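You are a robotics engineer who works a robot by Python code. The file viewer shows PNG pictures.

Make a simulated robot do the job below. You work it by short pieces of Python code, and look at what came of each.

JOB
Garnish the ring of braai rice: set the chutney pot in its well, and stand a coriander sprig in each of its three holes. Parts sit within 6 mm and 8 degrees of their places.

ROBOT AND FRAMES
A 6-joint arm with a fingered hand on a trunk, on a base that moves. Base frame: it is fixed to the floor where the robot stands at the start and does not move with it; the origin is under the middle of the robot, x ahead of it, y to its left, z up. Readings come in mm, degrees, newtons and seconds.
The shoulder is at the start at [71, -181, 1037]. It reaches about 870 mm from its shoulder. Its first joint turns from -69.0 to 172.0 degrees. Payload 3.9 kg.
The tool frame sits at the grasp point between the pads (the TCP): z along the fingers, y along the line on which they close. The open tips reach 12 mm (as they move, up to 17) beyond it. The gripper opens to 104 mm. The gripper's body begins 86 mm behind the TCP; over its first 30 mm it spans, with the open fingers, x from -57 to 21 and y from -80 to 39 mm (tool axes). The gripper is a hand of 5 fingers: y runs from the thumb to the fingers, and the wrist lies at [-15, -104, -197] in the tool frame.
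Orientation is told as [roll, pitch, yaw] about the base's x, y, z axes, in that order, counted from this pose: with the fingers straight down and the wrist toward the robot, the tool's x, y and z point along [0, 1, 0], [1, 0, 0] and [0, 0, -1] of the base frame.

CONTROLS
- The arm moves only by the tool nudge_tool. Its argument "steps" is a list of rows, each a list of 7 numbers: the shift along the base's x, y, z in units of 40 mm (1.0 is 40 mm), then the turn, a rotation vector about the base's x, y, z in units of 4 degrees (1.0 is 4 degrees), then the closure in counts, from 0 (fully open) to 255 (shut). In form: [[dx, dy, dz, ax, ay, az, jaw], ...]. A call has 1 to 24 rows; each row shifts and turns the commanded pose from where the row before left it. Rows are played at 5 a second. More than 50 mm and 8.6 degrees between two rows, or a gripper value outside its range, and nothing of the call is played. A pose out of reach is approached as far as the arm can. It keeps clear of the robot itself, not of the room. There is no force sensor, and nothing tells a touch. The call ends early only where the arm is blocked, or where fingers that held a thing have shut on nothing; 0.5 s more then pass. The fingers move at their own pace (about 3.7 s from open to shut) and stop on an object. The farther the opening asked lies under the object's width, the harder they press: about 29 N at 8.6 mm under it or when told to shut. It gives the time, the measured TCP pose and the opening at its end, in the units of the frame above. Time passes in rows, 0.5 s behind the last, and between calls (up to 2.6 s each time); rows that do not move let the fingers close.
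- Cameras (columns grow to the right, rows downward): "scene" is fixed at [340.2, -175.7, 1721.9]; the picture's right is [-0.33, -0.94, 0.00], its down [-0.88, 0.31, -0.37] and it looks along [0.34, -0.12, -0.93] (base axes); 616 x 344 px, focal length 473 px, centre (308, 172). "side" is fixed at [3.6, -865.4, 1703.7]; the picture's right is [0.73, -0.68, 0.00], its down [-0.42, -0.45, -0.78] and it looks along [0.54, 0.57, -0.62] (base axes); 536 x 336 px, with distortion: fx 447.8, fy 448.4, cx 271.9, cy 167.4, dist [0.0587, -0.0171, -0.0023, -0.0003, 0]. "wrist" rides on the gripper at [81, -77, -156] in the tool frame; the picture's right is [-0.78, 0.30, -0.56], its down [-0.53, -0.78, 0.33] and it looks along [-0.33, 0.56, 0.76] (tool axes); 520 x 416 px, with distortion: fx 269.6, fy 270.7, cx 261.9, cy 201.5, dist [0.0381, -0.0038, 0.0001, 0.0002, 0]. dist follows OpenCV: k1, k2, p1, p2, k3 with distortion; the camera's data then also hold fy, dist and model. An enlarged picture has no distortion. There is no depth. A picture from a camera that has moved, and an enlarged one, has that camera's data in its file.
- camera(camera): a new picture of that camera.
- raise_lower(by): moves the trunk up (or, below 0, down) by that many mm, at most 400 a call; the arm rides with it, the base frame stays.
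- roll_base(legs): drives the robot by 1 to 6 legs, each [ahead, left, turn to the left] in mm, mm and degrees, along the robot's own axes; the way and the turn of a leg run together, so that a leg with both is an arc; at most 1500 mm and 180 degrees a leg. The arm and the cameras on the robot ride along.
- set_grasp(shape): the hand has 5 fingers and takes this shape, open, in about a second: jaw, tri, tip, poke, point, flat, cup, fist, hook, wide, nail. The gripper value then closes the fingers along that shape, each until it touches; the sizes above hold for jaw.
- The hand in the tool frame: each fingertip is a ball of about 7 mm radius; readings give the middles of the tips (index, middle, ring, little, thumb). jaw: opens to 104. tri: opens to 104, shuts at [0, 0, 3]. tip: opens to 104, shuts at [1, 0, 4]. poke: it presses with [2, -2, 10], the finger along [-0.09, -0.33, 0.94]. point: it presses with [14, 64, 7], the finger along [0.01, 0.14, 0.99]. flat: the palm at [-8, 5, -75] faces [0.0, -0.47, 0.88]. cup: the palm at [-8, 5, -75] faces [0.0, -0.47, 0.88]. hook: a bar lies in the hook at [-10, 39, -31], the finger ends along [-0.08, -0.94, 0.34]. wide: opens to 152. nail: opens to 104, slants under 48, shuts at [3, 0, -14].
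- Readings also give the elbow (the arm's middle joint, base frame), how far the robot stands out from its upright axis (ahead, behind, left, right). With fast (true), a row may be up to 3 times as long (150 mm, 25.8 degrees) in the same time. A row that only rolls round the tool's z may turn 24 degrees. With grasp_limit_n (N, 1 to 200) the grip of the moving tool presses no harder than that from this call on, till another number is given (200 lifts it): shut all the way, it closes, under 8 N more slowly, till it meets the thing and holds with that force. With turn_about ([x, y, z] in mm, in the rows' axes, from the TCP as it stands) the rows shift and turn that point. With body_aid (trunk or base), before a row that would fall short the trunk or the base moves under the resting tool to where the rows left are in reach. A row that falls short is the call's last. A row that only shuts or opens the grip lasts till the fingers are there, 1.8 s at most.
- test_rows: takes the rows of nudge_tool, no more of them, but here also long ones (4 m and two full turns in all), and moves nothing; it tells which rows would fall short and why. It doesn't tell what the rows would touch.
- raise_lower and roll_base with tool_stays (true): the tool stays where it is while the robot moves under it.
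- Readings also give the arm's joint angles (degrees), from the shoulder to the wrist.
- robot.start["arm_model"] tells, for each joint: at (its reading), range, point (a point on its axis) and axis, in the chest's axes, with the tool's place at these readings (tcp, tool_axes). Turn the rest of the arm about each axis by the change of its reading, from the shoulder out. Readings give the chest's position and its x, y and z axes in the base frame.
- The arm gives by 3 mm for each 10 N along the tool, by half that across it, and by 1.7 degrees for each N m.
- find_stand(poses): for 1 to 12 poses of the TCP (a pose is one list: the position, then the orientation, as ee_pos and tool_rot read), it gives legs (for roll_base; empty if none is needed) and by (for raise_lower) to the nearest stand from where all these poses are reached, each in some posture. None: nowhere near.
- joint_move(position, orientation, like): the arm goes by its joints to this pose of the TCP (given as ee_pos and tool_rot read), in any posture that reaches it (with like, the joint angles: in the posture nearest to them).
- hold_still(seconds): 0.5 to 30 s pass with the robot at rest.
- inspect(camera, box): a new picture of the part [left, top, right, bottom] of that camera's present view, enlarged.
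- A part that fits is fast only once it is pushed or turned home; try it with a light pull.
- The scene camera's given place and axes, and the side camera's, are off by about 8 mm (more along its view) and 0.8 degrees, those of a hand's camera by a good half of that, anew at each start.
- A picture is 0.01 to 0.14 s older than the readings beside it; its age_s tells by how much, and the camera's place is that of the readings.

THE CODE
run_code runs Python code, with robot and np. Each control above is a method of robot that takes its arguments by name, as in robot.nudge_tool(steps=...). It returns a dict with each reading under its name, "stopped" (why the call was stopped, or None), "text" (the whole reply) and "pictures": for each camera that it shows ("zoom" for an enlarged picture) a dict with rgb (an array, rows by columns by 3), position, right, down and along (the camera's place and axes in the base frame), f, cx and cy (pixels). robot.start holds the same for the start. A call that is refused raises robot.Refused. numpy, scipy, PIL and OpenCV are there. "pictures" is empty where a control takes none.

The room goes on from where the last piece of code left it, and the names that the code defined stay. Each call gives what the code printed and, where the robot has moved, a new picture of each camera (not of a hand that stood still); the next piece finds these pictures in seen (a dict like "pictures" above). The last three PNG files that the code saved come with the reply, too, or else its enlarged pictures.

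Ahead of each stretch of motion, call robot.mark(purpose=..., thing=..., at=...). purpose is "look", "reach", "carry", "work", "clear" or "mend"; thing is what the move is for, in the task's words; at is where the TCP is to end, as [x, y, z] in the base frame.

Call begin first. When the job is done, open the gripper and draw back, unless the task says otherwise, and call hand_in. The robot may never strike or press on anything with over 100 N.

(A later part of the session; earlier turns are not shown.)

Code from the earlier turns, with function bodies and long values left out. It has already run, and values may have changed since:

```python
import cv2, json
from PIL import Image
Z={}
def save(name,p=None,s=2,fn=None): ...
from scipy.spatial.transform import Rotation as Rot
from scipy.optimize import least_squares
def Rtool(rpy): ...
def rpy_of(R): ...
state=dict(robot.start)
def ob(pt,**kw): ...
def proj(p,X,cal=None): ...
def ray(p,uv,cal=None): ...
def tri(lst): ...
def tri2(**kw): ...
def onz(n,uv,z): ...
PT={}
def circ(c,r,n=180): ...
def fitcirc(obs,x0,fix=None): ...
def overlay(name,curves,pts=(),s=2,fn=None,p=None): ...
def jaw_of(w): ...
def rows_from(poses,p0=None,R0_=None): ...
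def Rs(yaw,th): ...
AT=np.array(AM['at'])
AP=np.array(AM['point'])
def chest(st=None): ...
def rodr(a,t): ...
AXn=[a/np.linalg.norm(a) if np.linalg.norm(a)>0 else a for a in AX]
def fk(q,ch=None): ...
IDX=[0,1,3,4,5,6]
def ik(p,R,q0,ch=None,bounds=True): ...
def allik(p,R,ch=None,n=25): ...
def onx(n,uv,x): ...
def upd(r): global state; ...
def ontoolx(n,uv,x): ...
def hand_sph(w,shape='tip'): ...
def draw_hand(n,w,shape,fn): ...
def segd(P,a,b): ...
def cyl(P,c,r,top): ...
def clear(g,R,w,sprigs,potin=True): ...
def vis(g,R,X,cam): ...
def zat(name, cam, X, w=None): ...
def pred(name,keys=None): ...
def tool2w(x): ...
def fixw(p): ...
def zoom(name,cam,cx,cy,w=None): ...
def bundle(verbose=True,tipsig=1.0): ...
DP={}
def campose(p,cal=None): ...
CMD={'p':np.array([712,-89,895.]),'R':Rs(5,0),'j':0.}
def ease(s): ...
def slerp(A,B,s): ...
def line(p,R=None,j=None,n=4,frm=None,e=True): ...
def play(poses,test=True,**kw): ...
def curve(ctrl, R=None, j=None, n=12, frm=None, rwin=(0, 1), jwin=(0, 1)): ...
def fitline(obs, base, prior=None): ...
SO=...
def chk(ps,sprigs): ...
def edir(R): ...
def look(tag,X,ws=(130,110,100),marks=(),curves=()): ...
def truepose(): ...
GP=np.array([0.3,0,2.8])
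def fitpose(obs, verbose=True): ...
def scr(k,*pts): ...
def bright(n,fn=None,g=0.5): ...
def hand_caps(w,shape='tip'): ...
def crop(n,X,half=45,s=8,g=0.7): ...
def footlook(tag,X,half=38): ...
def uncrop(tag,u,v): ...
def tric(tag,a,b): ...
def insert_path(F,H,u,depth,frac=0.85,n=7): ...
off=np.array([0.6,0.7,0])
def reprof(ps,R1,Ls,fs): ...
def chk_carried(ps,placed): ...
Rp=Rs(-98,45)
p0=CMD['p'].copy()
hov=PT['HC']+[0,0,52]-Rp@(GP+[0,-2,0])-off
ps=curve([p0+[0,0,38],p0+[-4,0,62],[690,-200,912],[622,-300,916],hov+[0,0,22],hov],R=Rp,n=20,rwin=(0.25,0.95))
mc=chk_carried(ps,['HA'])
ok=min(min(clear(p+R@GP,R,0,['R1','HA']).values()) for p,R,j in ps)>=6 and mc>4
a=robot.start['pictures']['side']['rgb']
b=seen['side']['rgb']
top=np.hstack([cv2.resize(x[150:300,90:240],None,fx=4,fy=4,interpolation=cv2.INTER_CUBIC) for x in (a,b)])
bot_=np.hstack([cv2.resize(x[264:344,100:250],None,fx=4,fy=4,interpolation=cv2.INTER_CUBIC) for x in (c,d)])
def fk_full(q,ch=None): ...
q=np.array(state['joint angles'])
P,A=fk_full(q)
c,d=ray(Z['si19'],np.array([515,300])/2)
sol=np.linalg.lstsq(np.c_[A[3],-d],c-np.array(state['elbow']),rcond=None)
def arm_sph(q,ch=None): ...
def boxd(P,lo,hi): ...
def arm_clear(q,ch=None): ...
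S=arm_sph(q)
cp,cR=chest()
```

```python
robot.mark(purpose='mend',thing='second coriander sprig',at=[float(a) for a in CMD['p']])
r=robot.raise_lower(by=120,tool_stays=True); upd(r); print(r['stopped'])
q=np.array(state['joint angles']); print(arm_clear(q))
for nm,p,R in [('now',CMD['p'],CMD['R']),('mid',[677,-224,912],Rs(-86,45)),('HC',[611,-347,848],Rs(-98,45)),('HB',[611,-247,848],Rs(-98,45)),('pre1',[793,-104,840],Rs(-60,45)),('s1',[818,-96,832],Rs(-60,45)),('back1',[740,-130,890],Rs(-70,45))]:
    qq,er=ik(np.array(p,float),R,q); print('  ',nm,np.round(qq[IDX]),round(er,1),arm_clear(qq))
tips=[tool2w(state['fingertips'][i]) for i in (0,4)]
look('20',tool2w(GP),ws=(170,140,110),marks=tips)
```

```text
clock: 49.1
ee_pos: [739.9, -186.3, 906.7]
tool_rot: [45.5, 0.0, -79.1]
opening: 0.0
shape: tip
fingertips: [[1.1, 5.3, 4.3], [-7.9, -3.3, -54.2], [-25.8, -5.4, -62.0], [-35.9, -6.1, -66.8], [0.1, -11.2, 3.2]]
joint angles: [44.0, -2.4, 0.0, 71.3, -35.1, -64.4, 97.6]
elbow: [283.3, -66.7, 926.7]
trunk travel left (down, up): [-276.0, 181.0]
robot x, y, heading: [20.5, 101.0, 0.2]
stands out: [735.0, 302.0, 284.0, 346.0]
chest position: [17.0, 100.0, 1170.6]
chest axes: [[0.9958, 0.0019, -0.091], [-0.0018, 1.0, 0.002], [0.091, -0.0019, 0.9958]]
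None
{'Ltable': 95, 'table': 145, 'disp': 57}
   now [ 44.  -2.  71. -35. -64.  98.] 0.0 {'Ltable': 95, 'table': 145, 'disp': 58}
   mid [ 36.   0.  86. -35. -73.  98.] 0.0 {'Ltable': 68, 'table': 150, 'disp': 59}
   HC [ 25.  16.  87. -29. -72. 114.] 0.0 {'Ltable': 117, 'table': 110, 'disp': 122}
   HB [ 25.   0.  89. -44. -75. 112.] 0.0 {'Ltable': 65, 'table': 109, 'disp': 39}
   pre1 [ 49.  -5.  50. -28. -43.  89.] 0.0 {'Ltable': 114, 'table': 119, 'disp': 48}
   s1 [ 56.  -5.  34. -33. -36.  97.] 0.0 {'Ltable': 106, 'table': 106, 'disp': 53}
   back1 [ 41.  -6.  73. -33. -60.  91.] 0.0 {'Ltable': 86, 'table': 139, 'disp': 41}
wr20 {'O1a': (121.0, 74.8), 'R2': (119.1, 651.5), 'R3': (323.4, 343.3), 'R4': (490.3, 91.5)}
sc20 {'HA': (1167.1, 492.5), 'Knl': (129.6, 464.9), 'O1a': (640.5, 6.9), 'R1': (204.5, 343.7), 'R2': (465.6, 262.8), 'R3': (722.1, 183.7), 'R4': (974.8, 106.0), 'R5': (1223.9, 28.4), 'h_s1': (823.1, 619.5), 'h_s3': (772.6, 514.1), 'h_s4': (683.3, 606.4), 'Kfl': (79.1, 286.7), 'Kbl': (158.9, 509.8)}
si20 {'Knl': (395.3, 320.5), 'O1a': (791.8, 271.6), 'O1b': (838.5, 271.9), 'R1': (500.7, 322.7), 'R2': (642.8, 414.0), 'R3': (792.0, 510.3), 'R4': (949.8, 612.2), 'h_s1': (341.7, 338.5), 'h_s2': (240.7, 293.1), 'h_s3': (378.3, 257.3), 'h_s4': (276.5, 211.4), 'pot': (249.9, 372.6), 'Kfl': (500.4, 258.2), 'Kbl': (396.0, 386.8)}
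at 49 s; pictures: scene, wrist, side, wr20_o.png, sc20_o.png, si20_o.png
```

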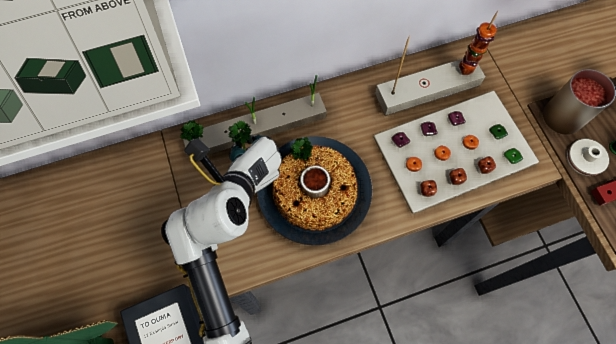

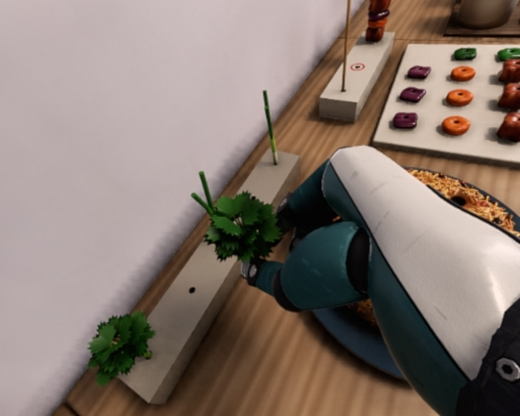

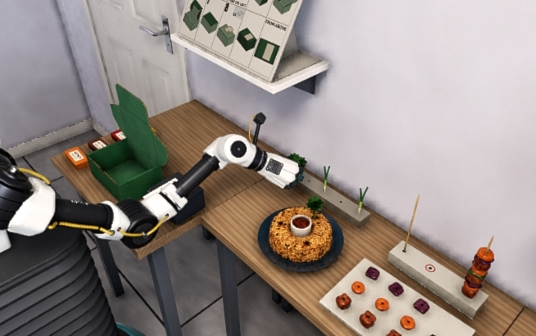

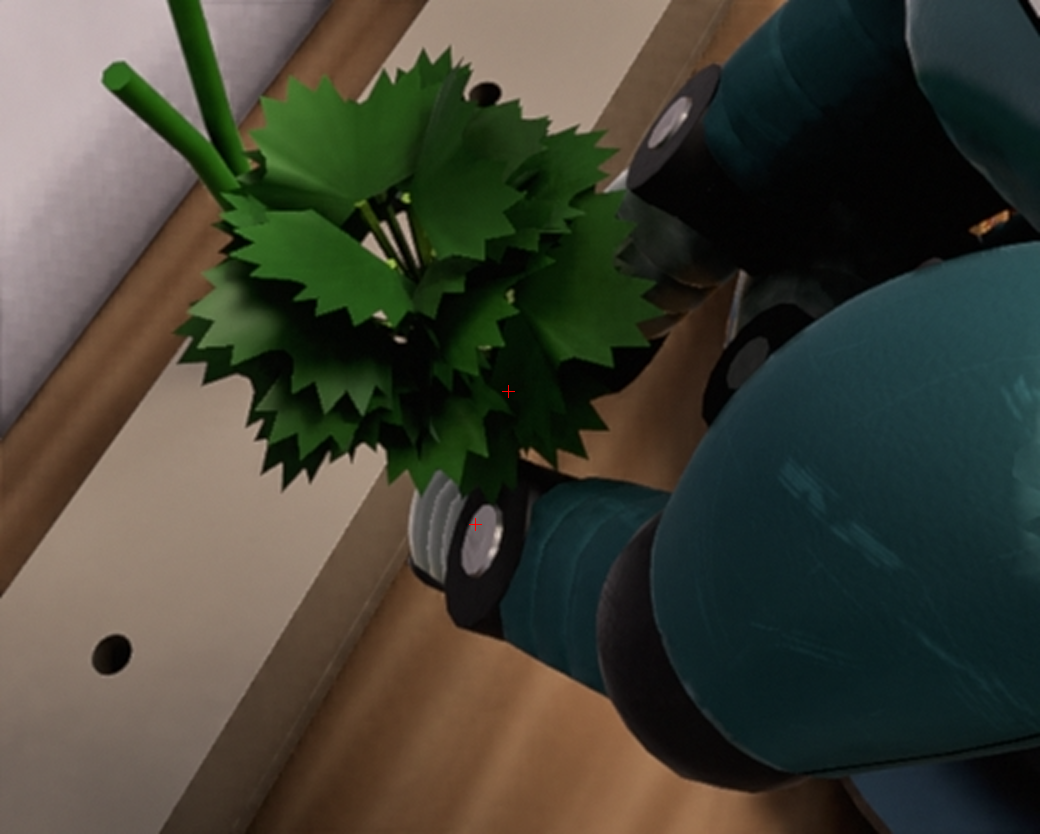

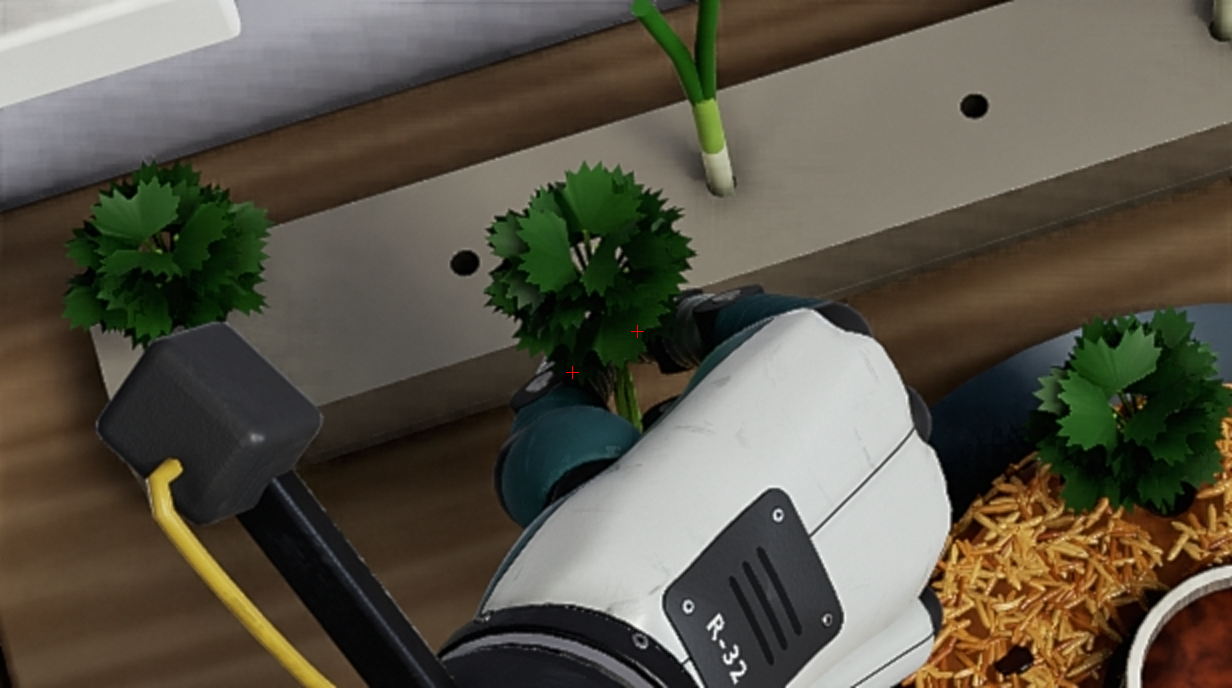

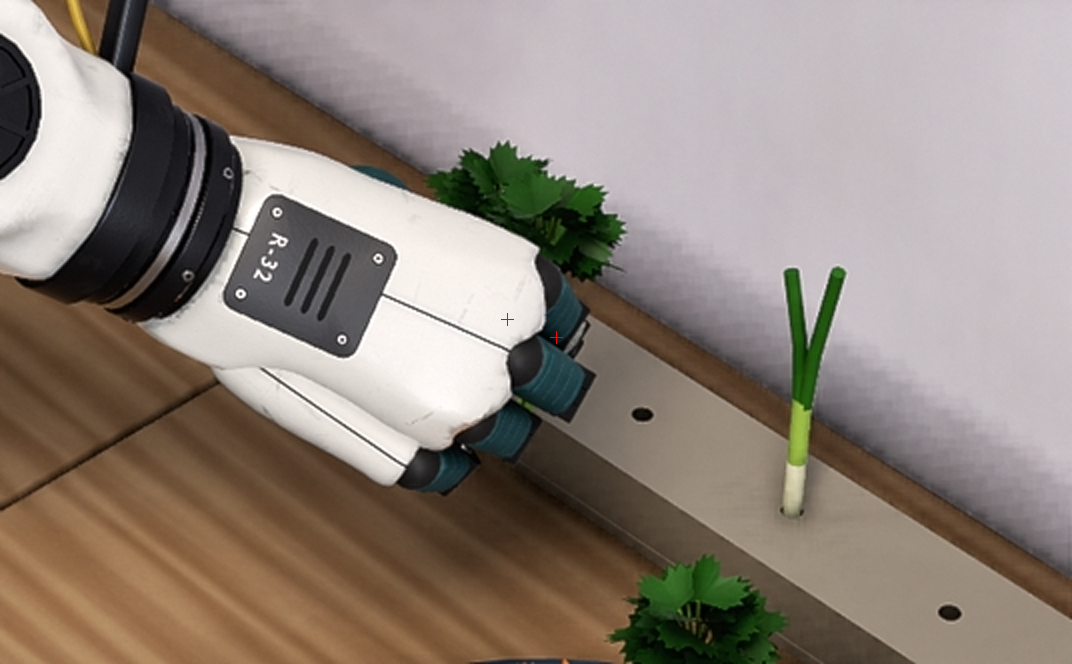

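```python
tp,tR=fitpose(scr('sc20',(827,620),None,(778,515),(688,607))+scr('si20',(342,339.5),(241,294),(378.5,258.5),(277,212.5))+[('R2','wr20',(112,654))])
t=robot.test_rows(steps=[[0,0,0,0,0,0,255]])['text']; print(t); print([tool2w(x) for x in state['fingertips']])
CMD.update(p=tp.copy(),R=tR.copy()); off=np.zeros(3)
def chk(ps,sprigs,show=True):
    q=np.array(state['joint angles']); m={}
    for p,R,j in ps:
        q,e_=ik(p,R,q); d=dict(clear(p+R@GP,R,104*(1-j/255),sprigs),**arm_clear(q))
        for k,v in d.items(): m[k]=min(m.get(k,1e9),v)
        if show: print(np.round(p),round(104*(1-j/255)),list(d.values()),np.round(q[IDX]),round(e_,1))
    print('min',m); return min(m.values())
Rp=Rs(-98,45)
hov=PT['HC']+[0,0,53]-Rp@(GP+[0,-2,0])
ps=curve([[680,-212,914],[620,-305,916],hov+[0,0,22],hov],R=Rp,n=13,rwin=(0,0.95))
m=chk(ps,['R1','HA']); mc=chk_carried(ps,['HA'])
if m>6 and mc>4:
    robot.mark(purpose='carry',thing='second coriander sprig',at=[float(hov[0]),float(hov[1]),849])
    r=play(ps,grasp_limit_n=5)
    if r:
        tips=[tool2w(state['fingertips'][i]) for i in (0,4)]
        look('21',PT['HC']+[0,0,45],ws=(190,140,110),marks=tips+[PT['HC']])
```

```text
d [-0.71 -0.8   0.23 -0.01  0.09 -0.01] maxres 0.15407198908766004 true [ 739.19 -187.1   906.93] true-cmd [ 0.39 -0.3  -2.87] [-0.03  0.18 -0.01]
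every row is in reach
fingertips at the last pose, as now bent (base frame): [[744.0, -190.0, 906.0], [695.0, -192.0, 940.0], [678.0, -193.0, 934.0], [666.0, -193.0, 929.0], [739.0, -175.0, 906.0]]
[array([ 744.67, -190.78,  904.47]), array([ 695.88, -191.42,  939.05]), array([ 677.7 , -192.78,  931.75]), array([ 667.25, -194.08,  927.92]), array([ 740.09, -174.86,  904.53])]
[ 736. -189.  907.] 0 [142, 75, 53, 103, 63, 71, 93, 143, 57] [ 43.  -2.  72. -35. -65.  98.] 0.0
[ 726. -193.  908.] 0 [152, 84, 51, 109, 64, 67, 87, 144, 56] [ 42.  -2.  74. -35. -66.  98.] 0.0
[ 712. -201.  910.] 0 [167, 97, 49, 120, 65, 62, 81, 145, 55] [ 40.  -1.  78. -35. -68.  98.] 0.0
[ 694. -212.  912.] 0 [184, 115, 46, 133, 67, 58, 73, 148, 56] [ 38.  -0.  82. -35. -71.  98.] 0.0
[ 676. -227.  913.] 0 [203, 133, 40, 147, 68, 57, 67, 151, 62] [ 36.   1.  86. -35. -73.  98.] 0.0
[ 659. -246.  915.] 0 [220, 151, 35, 162, 70, 56, 65, 155, 70] [ 34.   3.  90. -34. -75.  99.] 0.0
[ 644. -268.  915.] 0 [235, 168, 35, 174, 70, 54, 70, 159, 83] [ 32.   6.  92. -32. -77. 100.] 0.0
[ 631. -290.  915.] 0 [248, 183, 43, 185, 70, 53, 81, 163, 98] [ 31.   9.  93. -30. -79. 102.] 0.0
[ 621. -312.  914.] 0 [259, 189, 52, 194, 69, 52, 96, 164, 113] [ 30.  12.  94. -29. -80. 104.] 0.0
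[ 615. -331.  912.] 0 [264, 192, 60, 197, 66, 50, 111, 163, 126] [ 29.  15.  94. -27. -80. 106.] 0.0
[ 613. -344.  902.] 0 [266, 193, 64, 194, 57, 44, 119, 156, 131] [ 28.  16.  92. -27. -79. 108.] 0.0
[ 612. -346.  891.] 0 [266, 194, 65, 190, 46, 36, 120, 147, 131] [ 28.  16.  91. -27. -78. 109.] 0.0
[ 612. -347.  888.] 0 [267, 194, 64, 189, 43, 33, 120, 144, 130] [ 27.  16.  91. -27. -78. 110.] 0.0
min {'wall': 142, 'onion': 75, 'sprig': 35, 'rack': 103, 'ring': 43, 'pot': 33, 'Ltable': 65, 'table': 143, 'disp': 55}
carried: leaves, stem, pot, ring [43.83 32.17 12.23  7.  ]
clock: 52.0
ee_pos: [611.1, -346.9, 888.4]
tool_rot: [44.8, 0.1, -97.6]
opening: 0.0
shape: tip
fingertips: [[1.1, 5.3, 4.3], [-7.9, -3.3, -54.2], [-25.8, -5.4, -62.0], [-35.9, -6.1, -66.8], [0.1, -11.2, 3.2]]
joint angles: [27.7, 16.0, 0.0, 91.4, -27.5, -78.3, 108.8]
elbow: [206.6, -167.7, 888.5]
joints allow a turn about the tool's z of: [80.0, -100.0]
trunk travel left (down, up): [-276.0, 181.0]
robot x, y, heading: [20.5, 101.0, 0.2]
stands out: [608.0, 302.0, 284.0, 484.0]
chest position: [16.1, 100.0, 1170.6]
chest axes: [[0.9959, 0.002, -0.0902], [-0.0017, 1.0, 0.0028], [0.0902, -0.0026, 0.9959]]
stopped None cmd [ 612.08 -346.64  887.58] [ 45.   0. -98.] err [-0.98 -0.26  0.82] [0.13 0.18 0.4 ]
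wr21 {'HC': (555.8, 556.1)}
sc21 {'A1': (1229.3, 195.4), 'HA': (269.5, 149.3), 'HB': (186.9, 549.4), 'HC': (601.3, 411.4), 'h_s3': (772.6, 582.5), 'h_s4': (667.9, 655.6)}
si21 {'HA': (605.3, 207.2), 'HB': (273.1, 262.1), 'HC': (524.7, 452.9), 'Kb': (1024.8, 314.6), 'Knr': (1034.9, 246.5), 'R4': (854.0, 54.8), 'R5': (1021.9, 162.5), 'h_s1': (225.8, 307.0), 'h_s2': (123.8, 232.2), 'h_s3': (284.1, 227.0), 'h_s4': (180.3, 151.9)}
at 52 s; pictures: scene, wrist, side, wr21_o.png, sc21_o.png, si21_o.png
```

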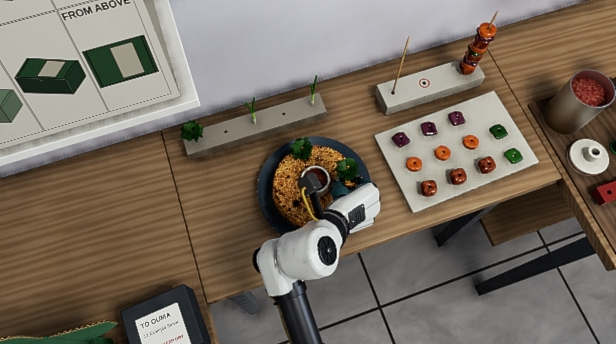

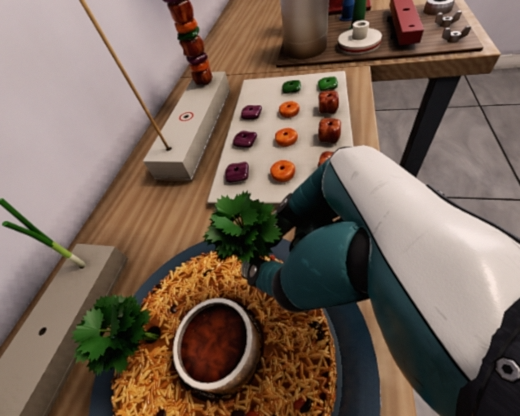

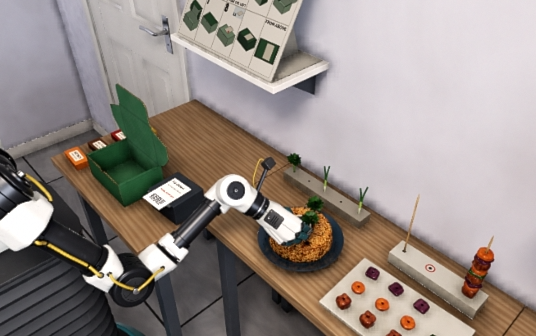

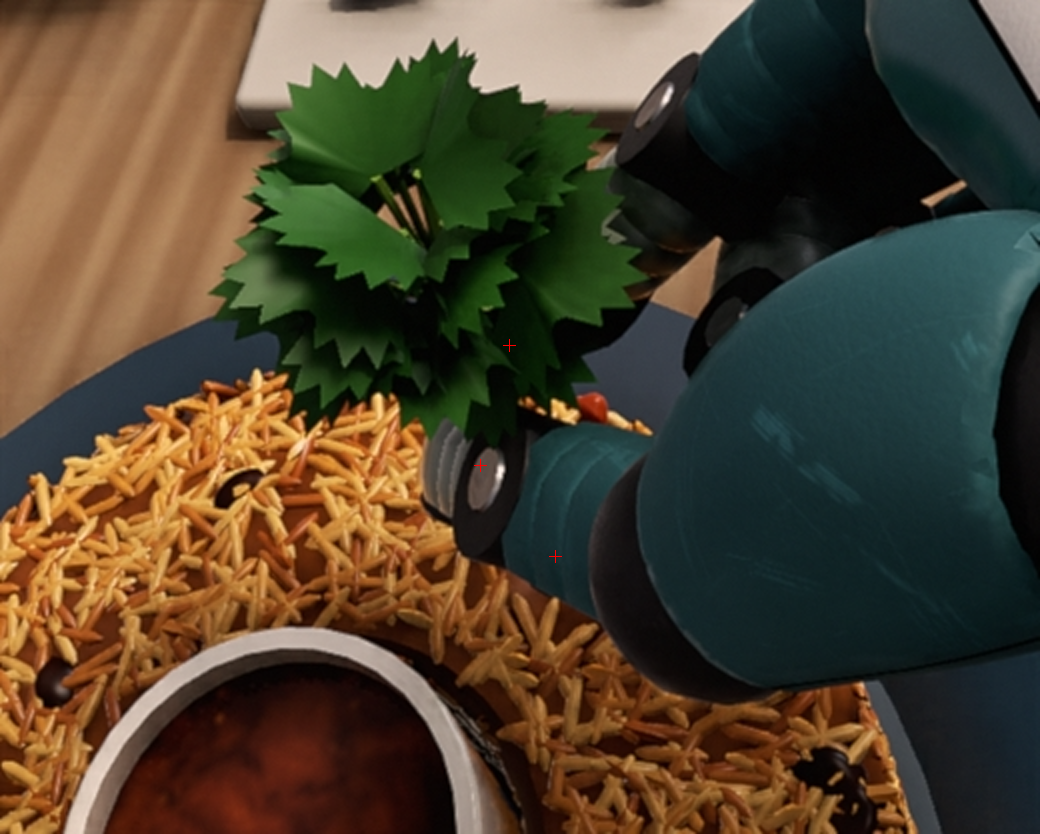

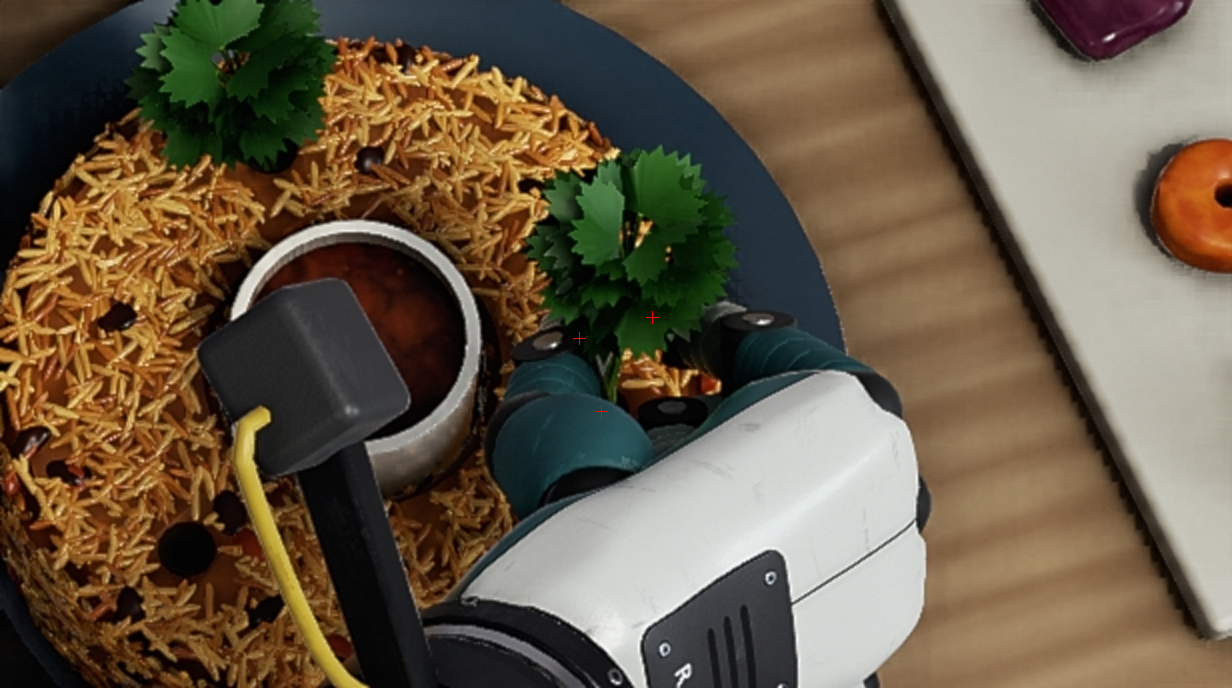

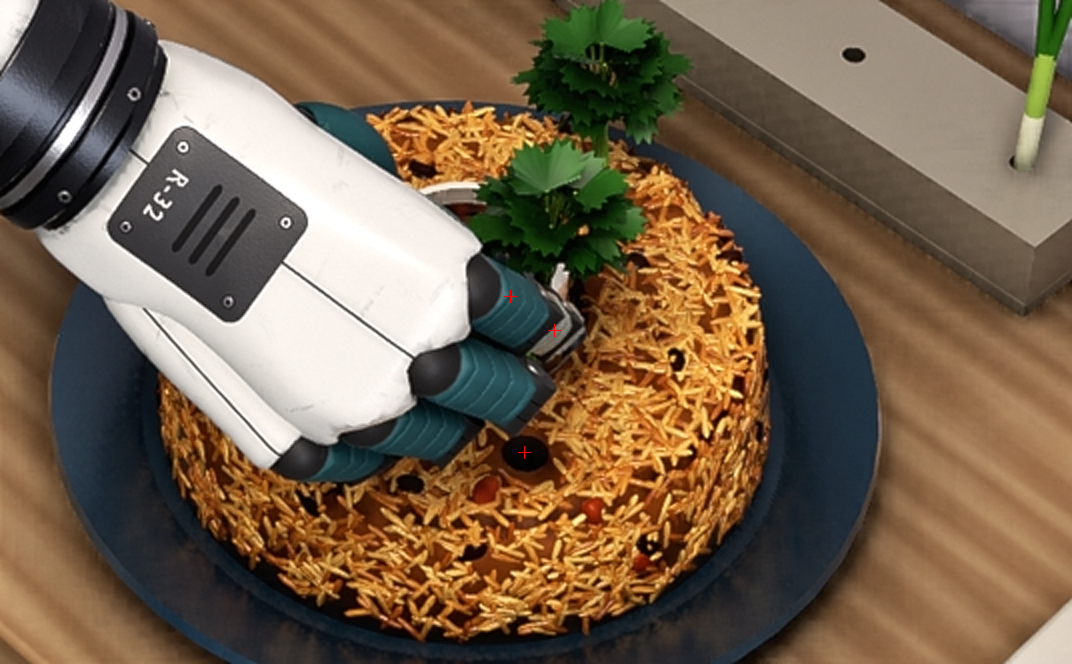

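```python
tp,tR=fitpose(scr('sc21',None,None,(770,578),(665,650))+scr('si21',(228,301.5),(125.5,227),(286,222),(182.5,147)))
footlook('21f',PT['HC']+[0,0,22])
zat('sc21b','scene',PT['HC']+[0,0,55],103); bright('sc21b',g=0.6)
zat('si21b','side',PT['HC']+[0,0,55],90); bright('si21b',g=0.6)
```

```text
d [ 0.83  0.26  0.83  0.    0.04 -0.02] maxres 0.13421321125778332 true [ 611.93 -346.64  889.23] true-cmd [-0.15  0.    1.65] [0.13 0.22 0.38]
at 52 s; pictures: foot21f.png, sc21b_b.png, si21b_b.png
```

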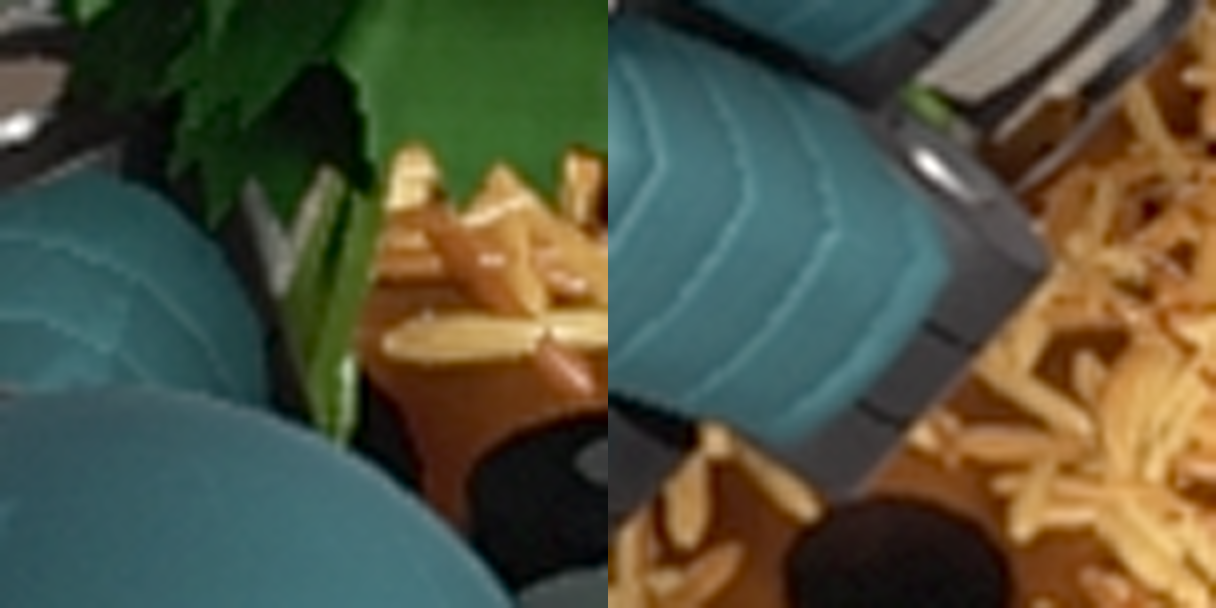

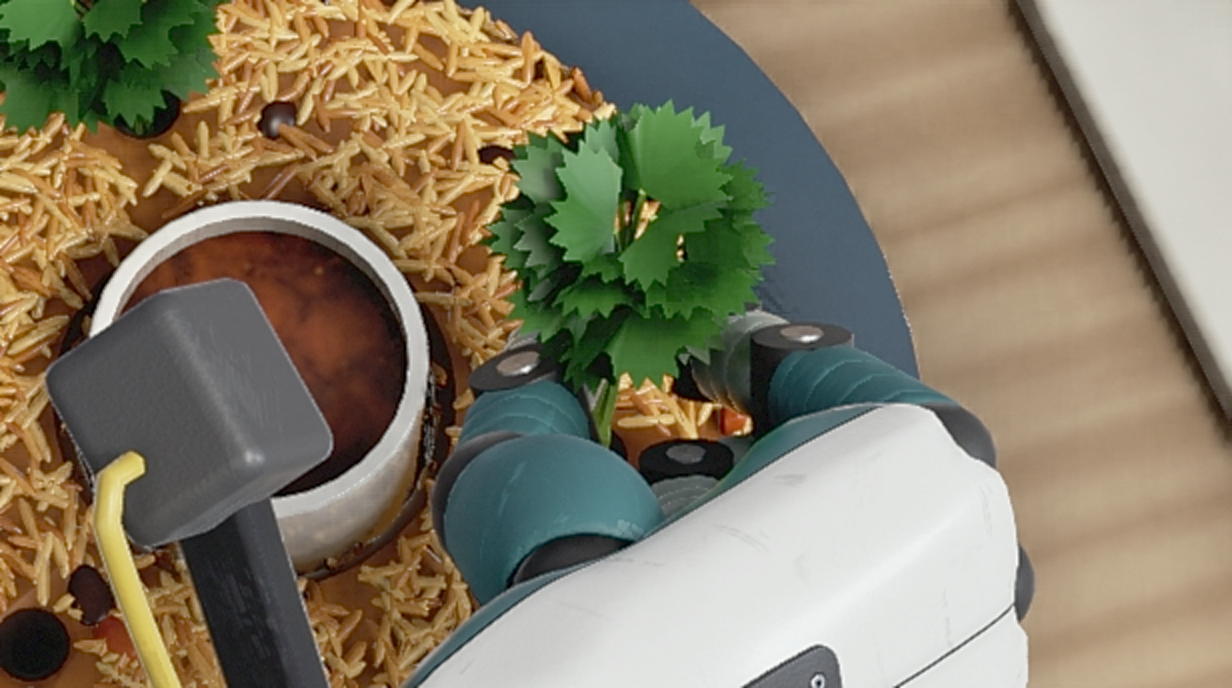

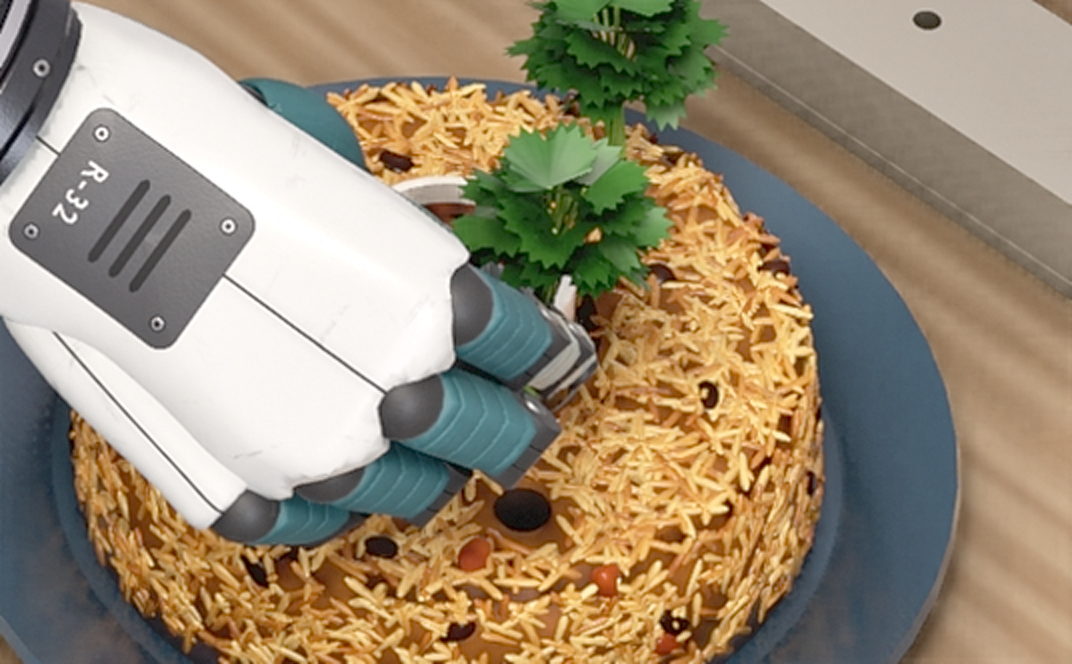

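```python
def posek(p):
    d=DP.get(p['pose'],np.zeros(6)); return p['ee']+d[:3],Rot.from_rotvec(np.radians(d[3:])).as_matrix()@p['Rt']
def ray_now(k,uv):
    # ray of an earlier picture of the held thing, carried over to the present pose
    c,d=ray(Z[k],np.array(uv)/2); a,A=posek(Z[k]); tp,tR=truepose(); T=tR@A.T
    return tp+T@(c-a),T@d
def tri_now(**kw):
    A=np.zeros((3,3));b=np.zeros(3); rs=[ray_now(k,v) for k,v in kw.items()]
    for c,d in rs: M=np.eye(3)-np.outer(d,d); A+=M; b+=M@c
    X=np.linalg.solve(A,b); return X,np.array([np.linalg.norm(np.cross(X-c,d)) for c,d in rs])
H=PT['HC']
a0,res=tri2(wr16=(334,188),sc16=(570,200),wr6b=(592,158)); print('a rack',a0-PT['R2'],res)
a1,res=tri_now(wr21=(379,179),wr20=(363,204),sc21b=(643,194),sc20=(585,233),si21b=(588,187)); print('a now',a1-H,res)
P,u,_=fitline(SO['R2'],PT['R2']); K0=P+u*(a0[2]-P[2]); offs=Rot.from_euler('z',-23+6,degrees=True).apply(K0-a0); print('offs',K0-a0,offs)
K=a1+offs
obs=[uncrop('21f',*p)+(0.4,) for p in [(343,200),(316,350),(305,430)]]+[uncrop('21f',925,105)+(1.0,),('sc20',(621,372),0.4),('sc20',(631,425),0.4),('si20',(526,404),1.0)]
def fit_held(obs,K,G,H,Ks=1.0,Gs=1.0):
    def f(x):
        P=np.array([x[0],x[1],0])+H; u=np.array([x[2],x[3],1]); r=[]
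        for k,uv,s in obs:
            c,d=ray_now(k,uv); n=np.cross(d,u); r.append((P-c)@n/np.linalg.norm(n)/s)
        for X,s in ((K,Ks),(G,Gs)): r+=list((P+u*(X[2]-H[2])-X)[:2]/s)
        return r
    s=least_squares(f,np.zeros(4)); print('x',s.x[:2],np.degrees(s.x[2:]),'sd',np.sqrt(np.diag(np.linalg.inv(s.jac.T@s.jac))),'res',s.fun)
    return np.array([s.x[0],s.x[1],0])+H,np.array([s.x[2],s.x[3],1])
tp,tR=truepose(); G=tp+tR@((np.array(state['fingertips'][0])+state['fingertips'][4])/2-[0,-0.3,0.7]); print('G',G-H,'K',K-H)
P,u=fit_held(obs,K,G,H)
F=P+u*(G[2]-43-H[2]); print('foot',F-H)
for n in ('sc21b','si21b'): overlay(n,[np.array([F,P+u*100]),circ(F,2.5),circ(H,6.5)],[F,G,K])
```

```text
a rack [ 4.34 -5.06 58.45] [0.61 0.14 0.74]
a now [ 7.51 -4.33 96.11] [0.35 0.33 0.18 0.35 1.01]
offs [-5.55  2.48  0.  ] [-4.58  3.99  0.  ]
G [ 0.3   0.62 54.68] K [ 2.93 -0.34 96.11]
x [-4.03  1.6 ] [ 4.16 -1.54] sd [1.14 0.67 0.02 0.01] res [-0.64 -0.51 -0.79 -1.07 -0.67  2.36 -0.04  0.02 -0.64 -0.36 -0.48]
foot [-3.18  1.29 11.68]
at 52 s; pictures: sc21b_o.png, si21b_o.png
```

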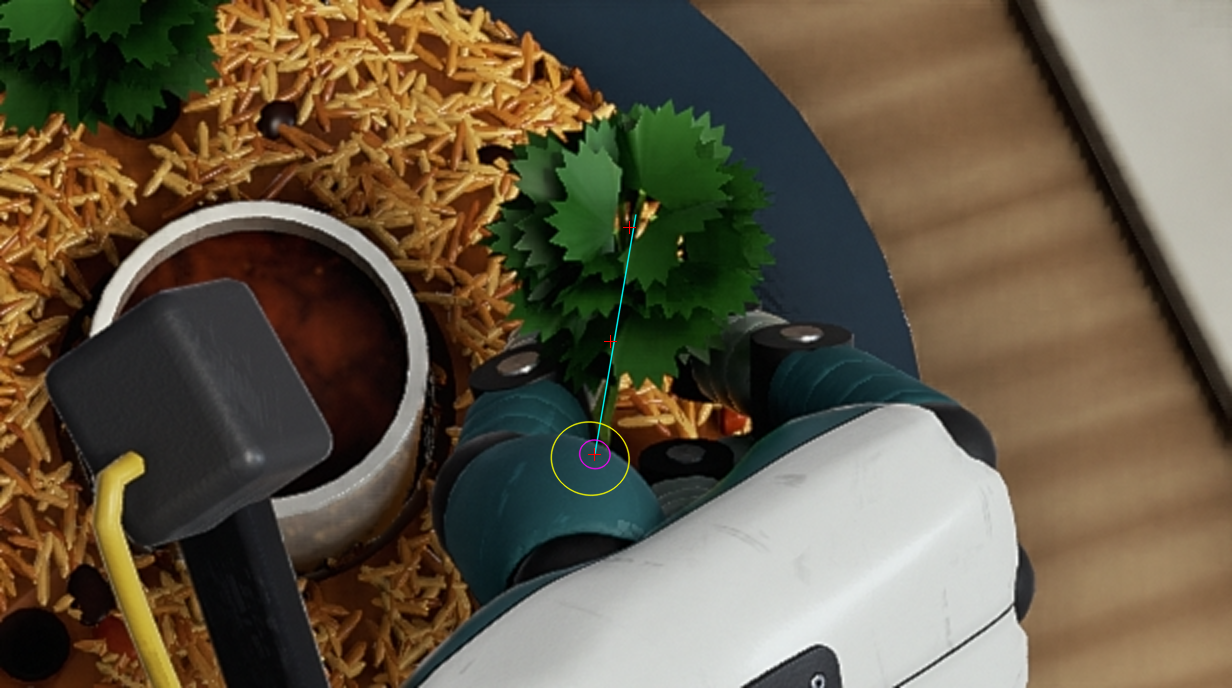

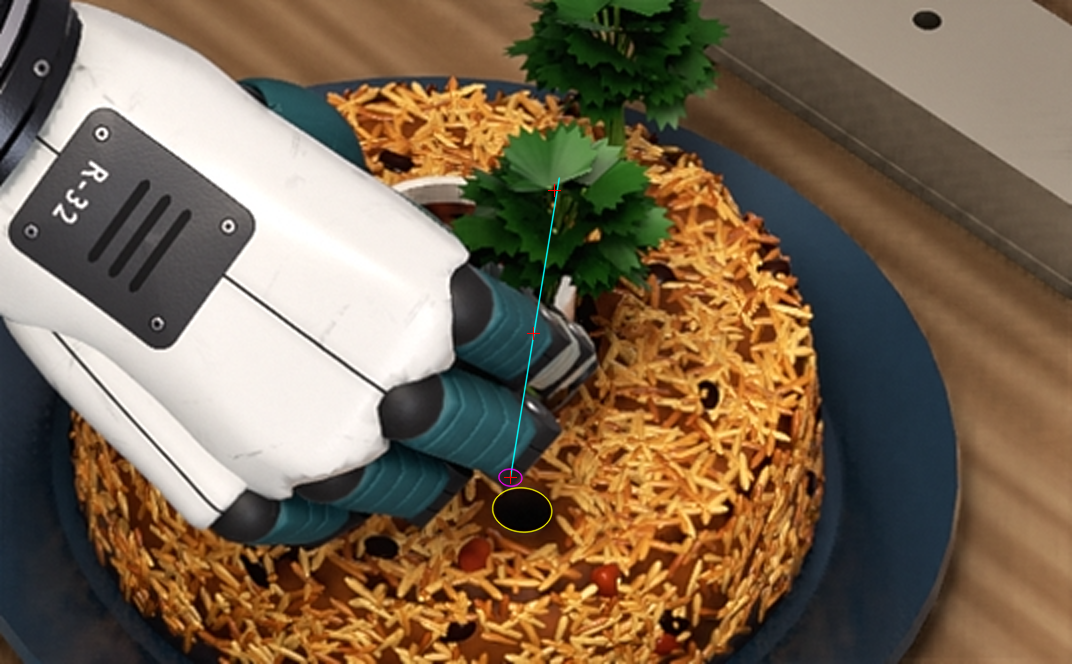

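```python
F=H+np.array([-2.5,1.0,15.2])
ps=insert_path(F,H,u,27.5,frac=0.8,n=8)
m=chk(ps,['HA']); print(clear(ps[-1][0]+ps[-1][1]@GP,ps[-1][1],20,['HA']))
robot.mark(purpose='carry',thing='second coriander sprig',at=[float(a) for a in ps[-1][0]])
r=play(ps,grasp_limit_n=5)
if r:
    tips=[tool2w(state['fingertips'][i]) for i in (0,4)]
    look('22',PT['HC']+[0,0,15],ws=(190,140,110),marks=tips+[PT['HA'],PT['HB'],PT['HC']])
```

```text
[ 613. -347.  886.] 0 [266, 194, 64, 188, 41, 32, 120, 140, 128] [ 27.  16.  90. -28. -76. 111.] 0.0
[ 613. -347.  881.] 0 [265, 194, 64, 185, 36, 28, 120, 133, 127] [ 26.  16.  90. -29. -74. 112.] 0.0
[ 612. -347.  874.] 0 [266, 195, 64, 184, 29, 23, 119, 124, 125] [ 25.  16.  89. -30. -72. 114.] 0.0
[ 612. -347.  866.] 0 [266, 195, 65, 182, 21, 19, 119, 116, 123] [ 24.  16.  89. -31. -71. 115.] 0.0
[ 612. -347.  858.] 0 [266, 196, 67, 179, 13, 16, 118, 109, 122] [ 24.  16.  88. -31. -70. 116.] 0.0
[ 612. -347.  852.] 0 [266, 196, 69, 178, 6, 15, 118, 103, 121] [ 23.  15.  87. -32. -69. 117.] 0.0
[ 612. -347.  847.] 0 [266, 196, 71, 177, 2, 15, 118, 98, 120] [ 23.  15.  86. -32. -68. 117.] 0.0
[ 612. -347.  845.] 0 [266, 196, 71, 177, 0, 14, 118, 96, 120] [ 23.  15.  86. -32. -68. 118.] 0.0
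min {'wall': 265, 'onion': 194, 'sprig': 64, 'rack': 177, 'ring': 0, 'pot': 14, 'Ltable': 118, 'table': 96, 'disp': 120}
{'wall': 265, 'onion': 196, 'sprig': 66, 'rack': 175, 'ring': 0, 'pot': 7}
clock: 53.8
ee_pos: [612.4, -346.5, 846.8]
tool_rot: [48.4, -0.6, -97.7]
opening: 0.0
shape: tip
fingertips: [[1.1, 5.3, 4.3], [-7.9, -3.3, -54.2], [-25.8, -5.4, -62.0], [-35.9, -6.1, -66.8], [0.1, -11.2, 3.2]]
joint angles: [23.1, 15.0, 0.0, 87.3, -31.9, -68.7, 116.7]
elbow: [181.0, -164.2, 875.2]
joints allow a turn about the tool's z of: [80.0, -80.0]
trunk travel left (down, up): [-276.0, 181.0]
robot x, y, heading: [20.5, 101.0, 0.2]
stands out: [608.0, 302.0, 284.0, 483.0]
chest position: [16.0, 100.0, 1170.6]
chest axes: [[0.9959, 0.002, -0.0901], [-0.0017, 1.0, 0.0028], [0.0902, -0.0026, 0.9959]]
stopped None cmd [ 612.29 -346.79  844.86] [ 48.46  -0.75 -98.02] err [0.11 0.29 1.94] [0.16 0.04 0.32]
wr22 {'HC': (532.9, 483.8)}
sc22 {'HA': (278.3, 105.3), 'HB': (195.7, 505.4), 'HC': (610.1, 367.4), 'h_s3': (752.1, 628.3)}
si22 {'HA': (615.1, 120.8), 'HB': (282.9, 175.7), 'HC': (534.5, 366.5), 'Kb': (1034.6, 228.2), 'Knr': (1044.7, 160.1), 'R5': (1031.7, 76.1), 'h_s1': (222.8, 356.8), 'h_s2': (120.9, 287.8), 'h_s3': (275.5, 277.9), 'h_s4': (171.6, 208.7)}
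at 54 s; pictures: scene, wrist, side, wr22_o.png, sc22_o.png, si22_o.png
```

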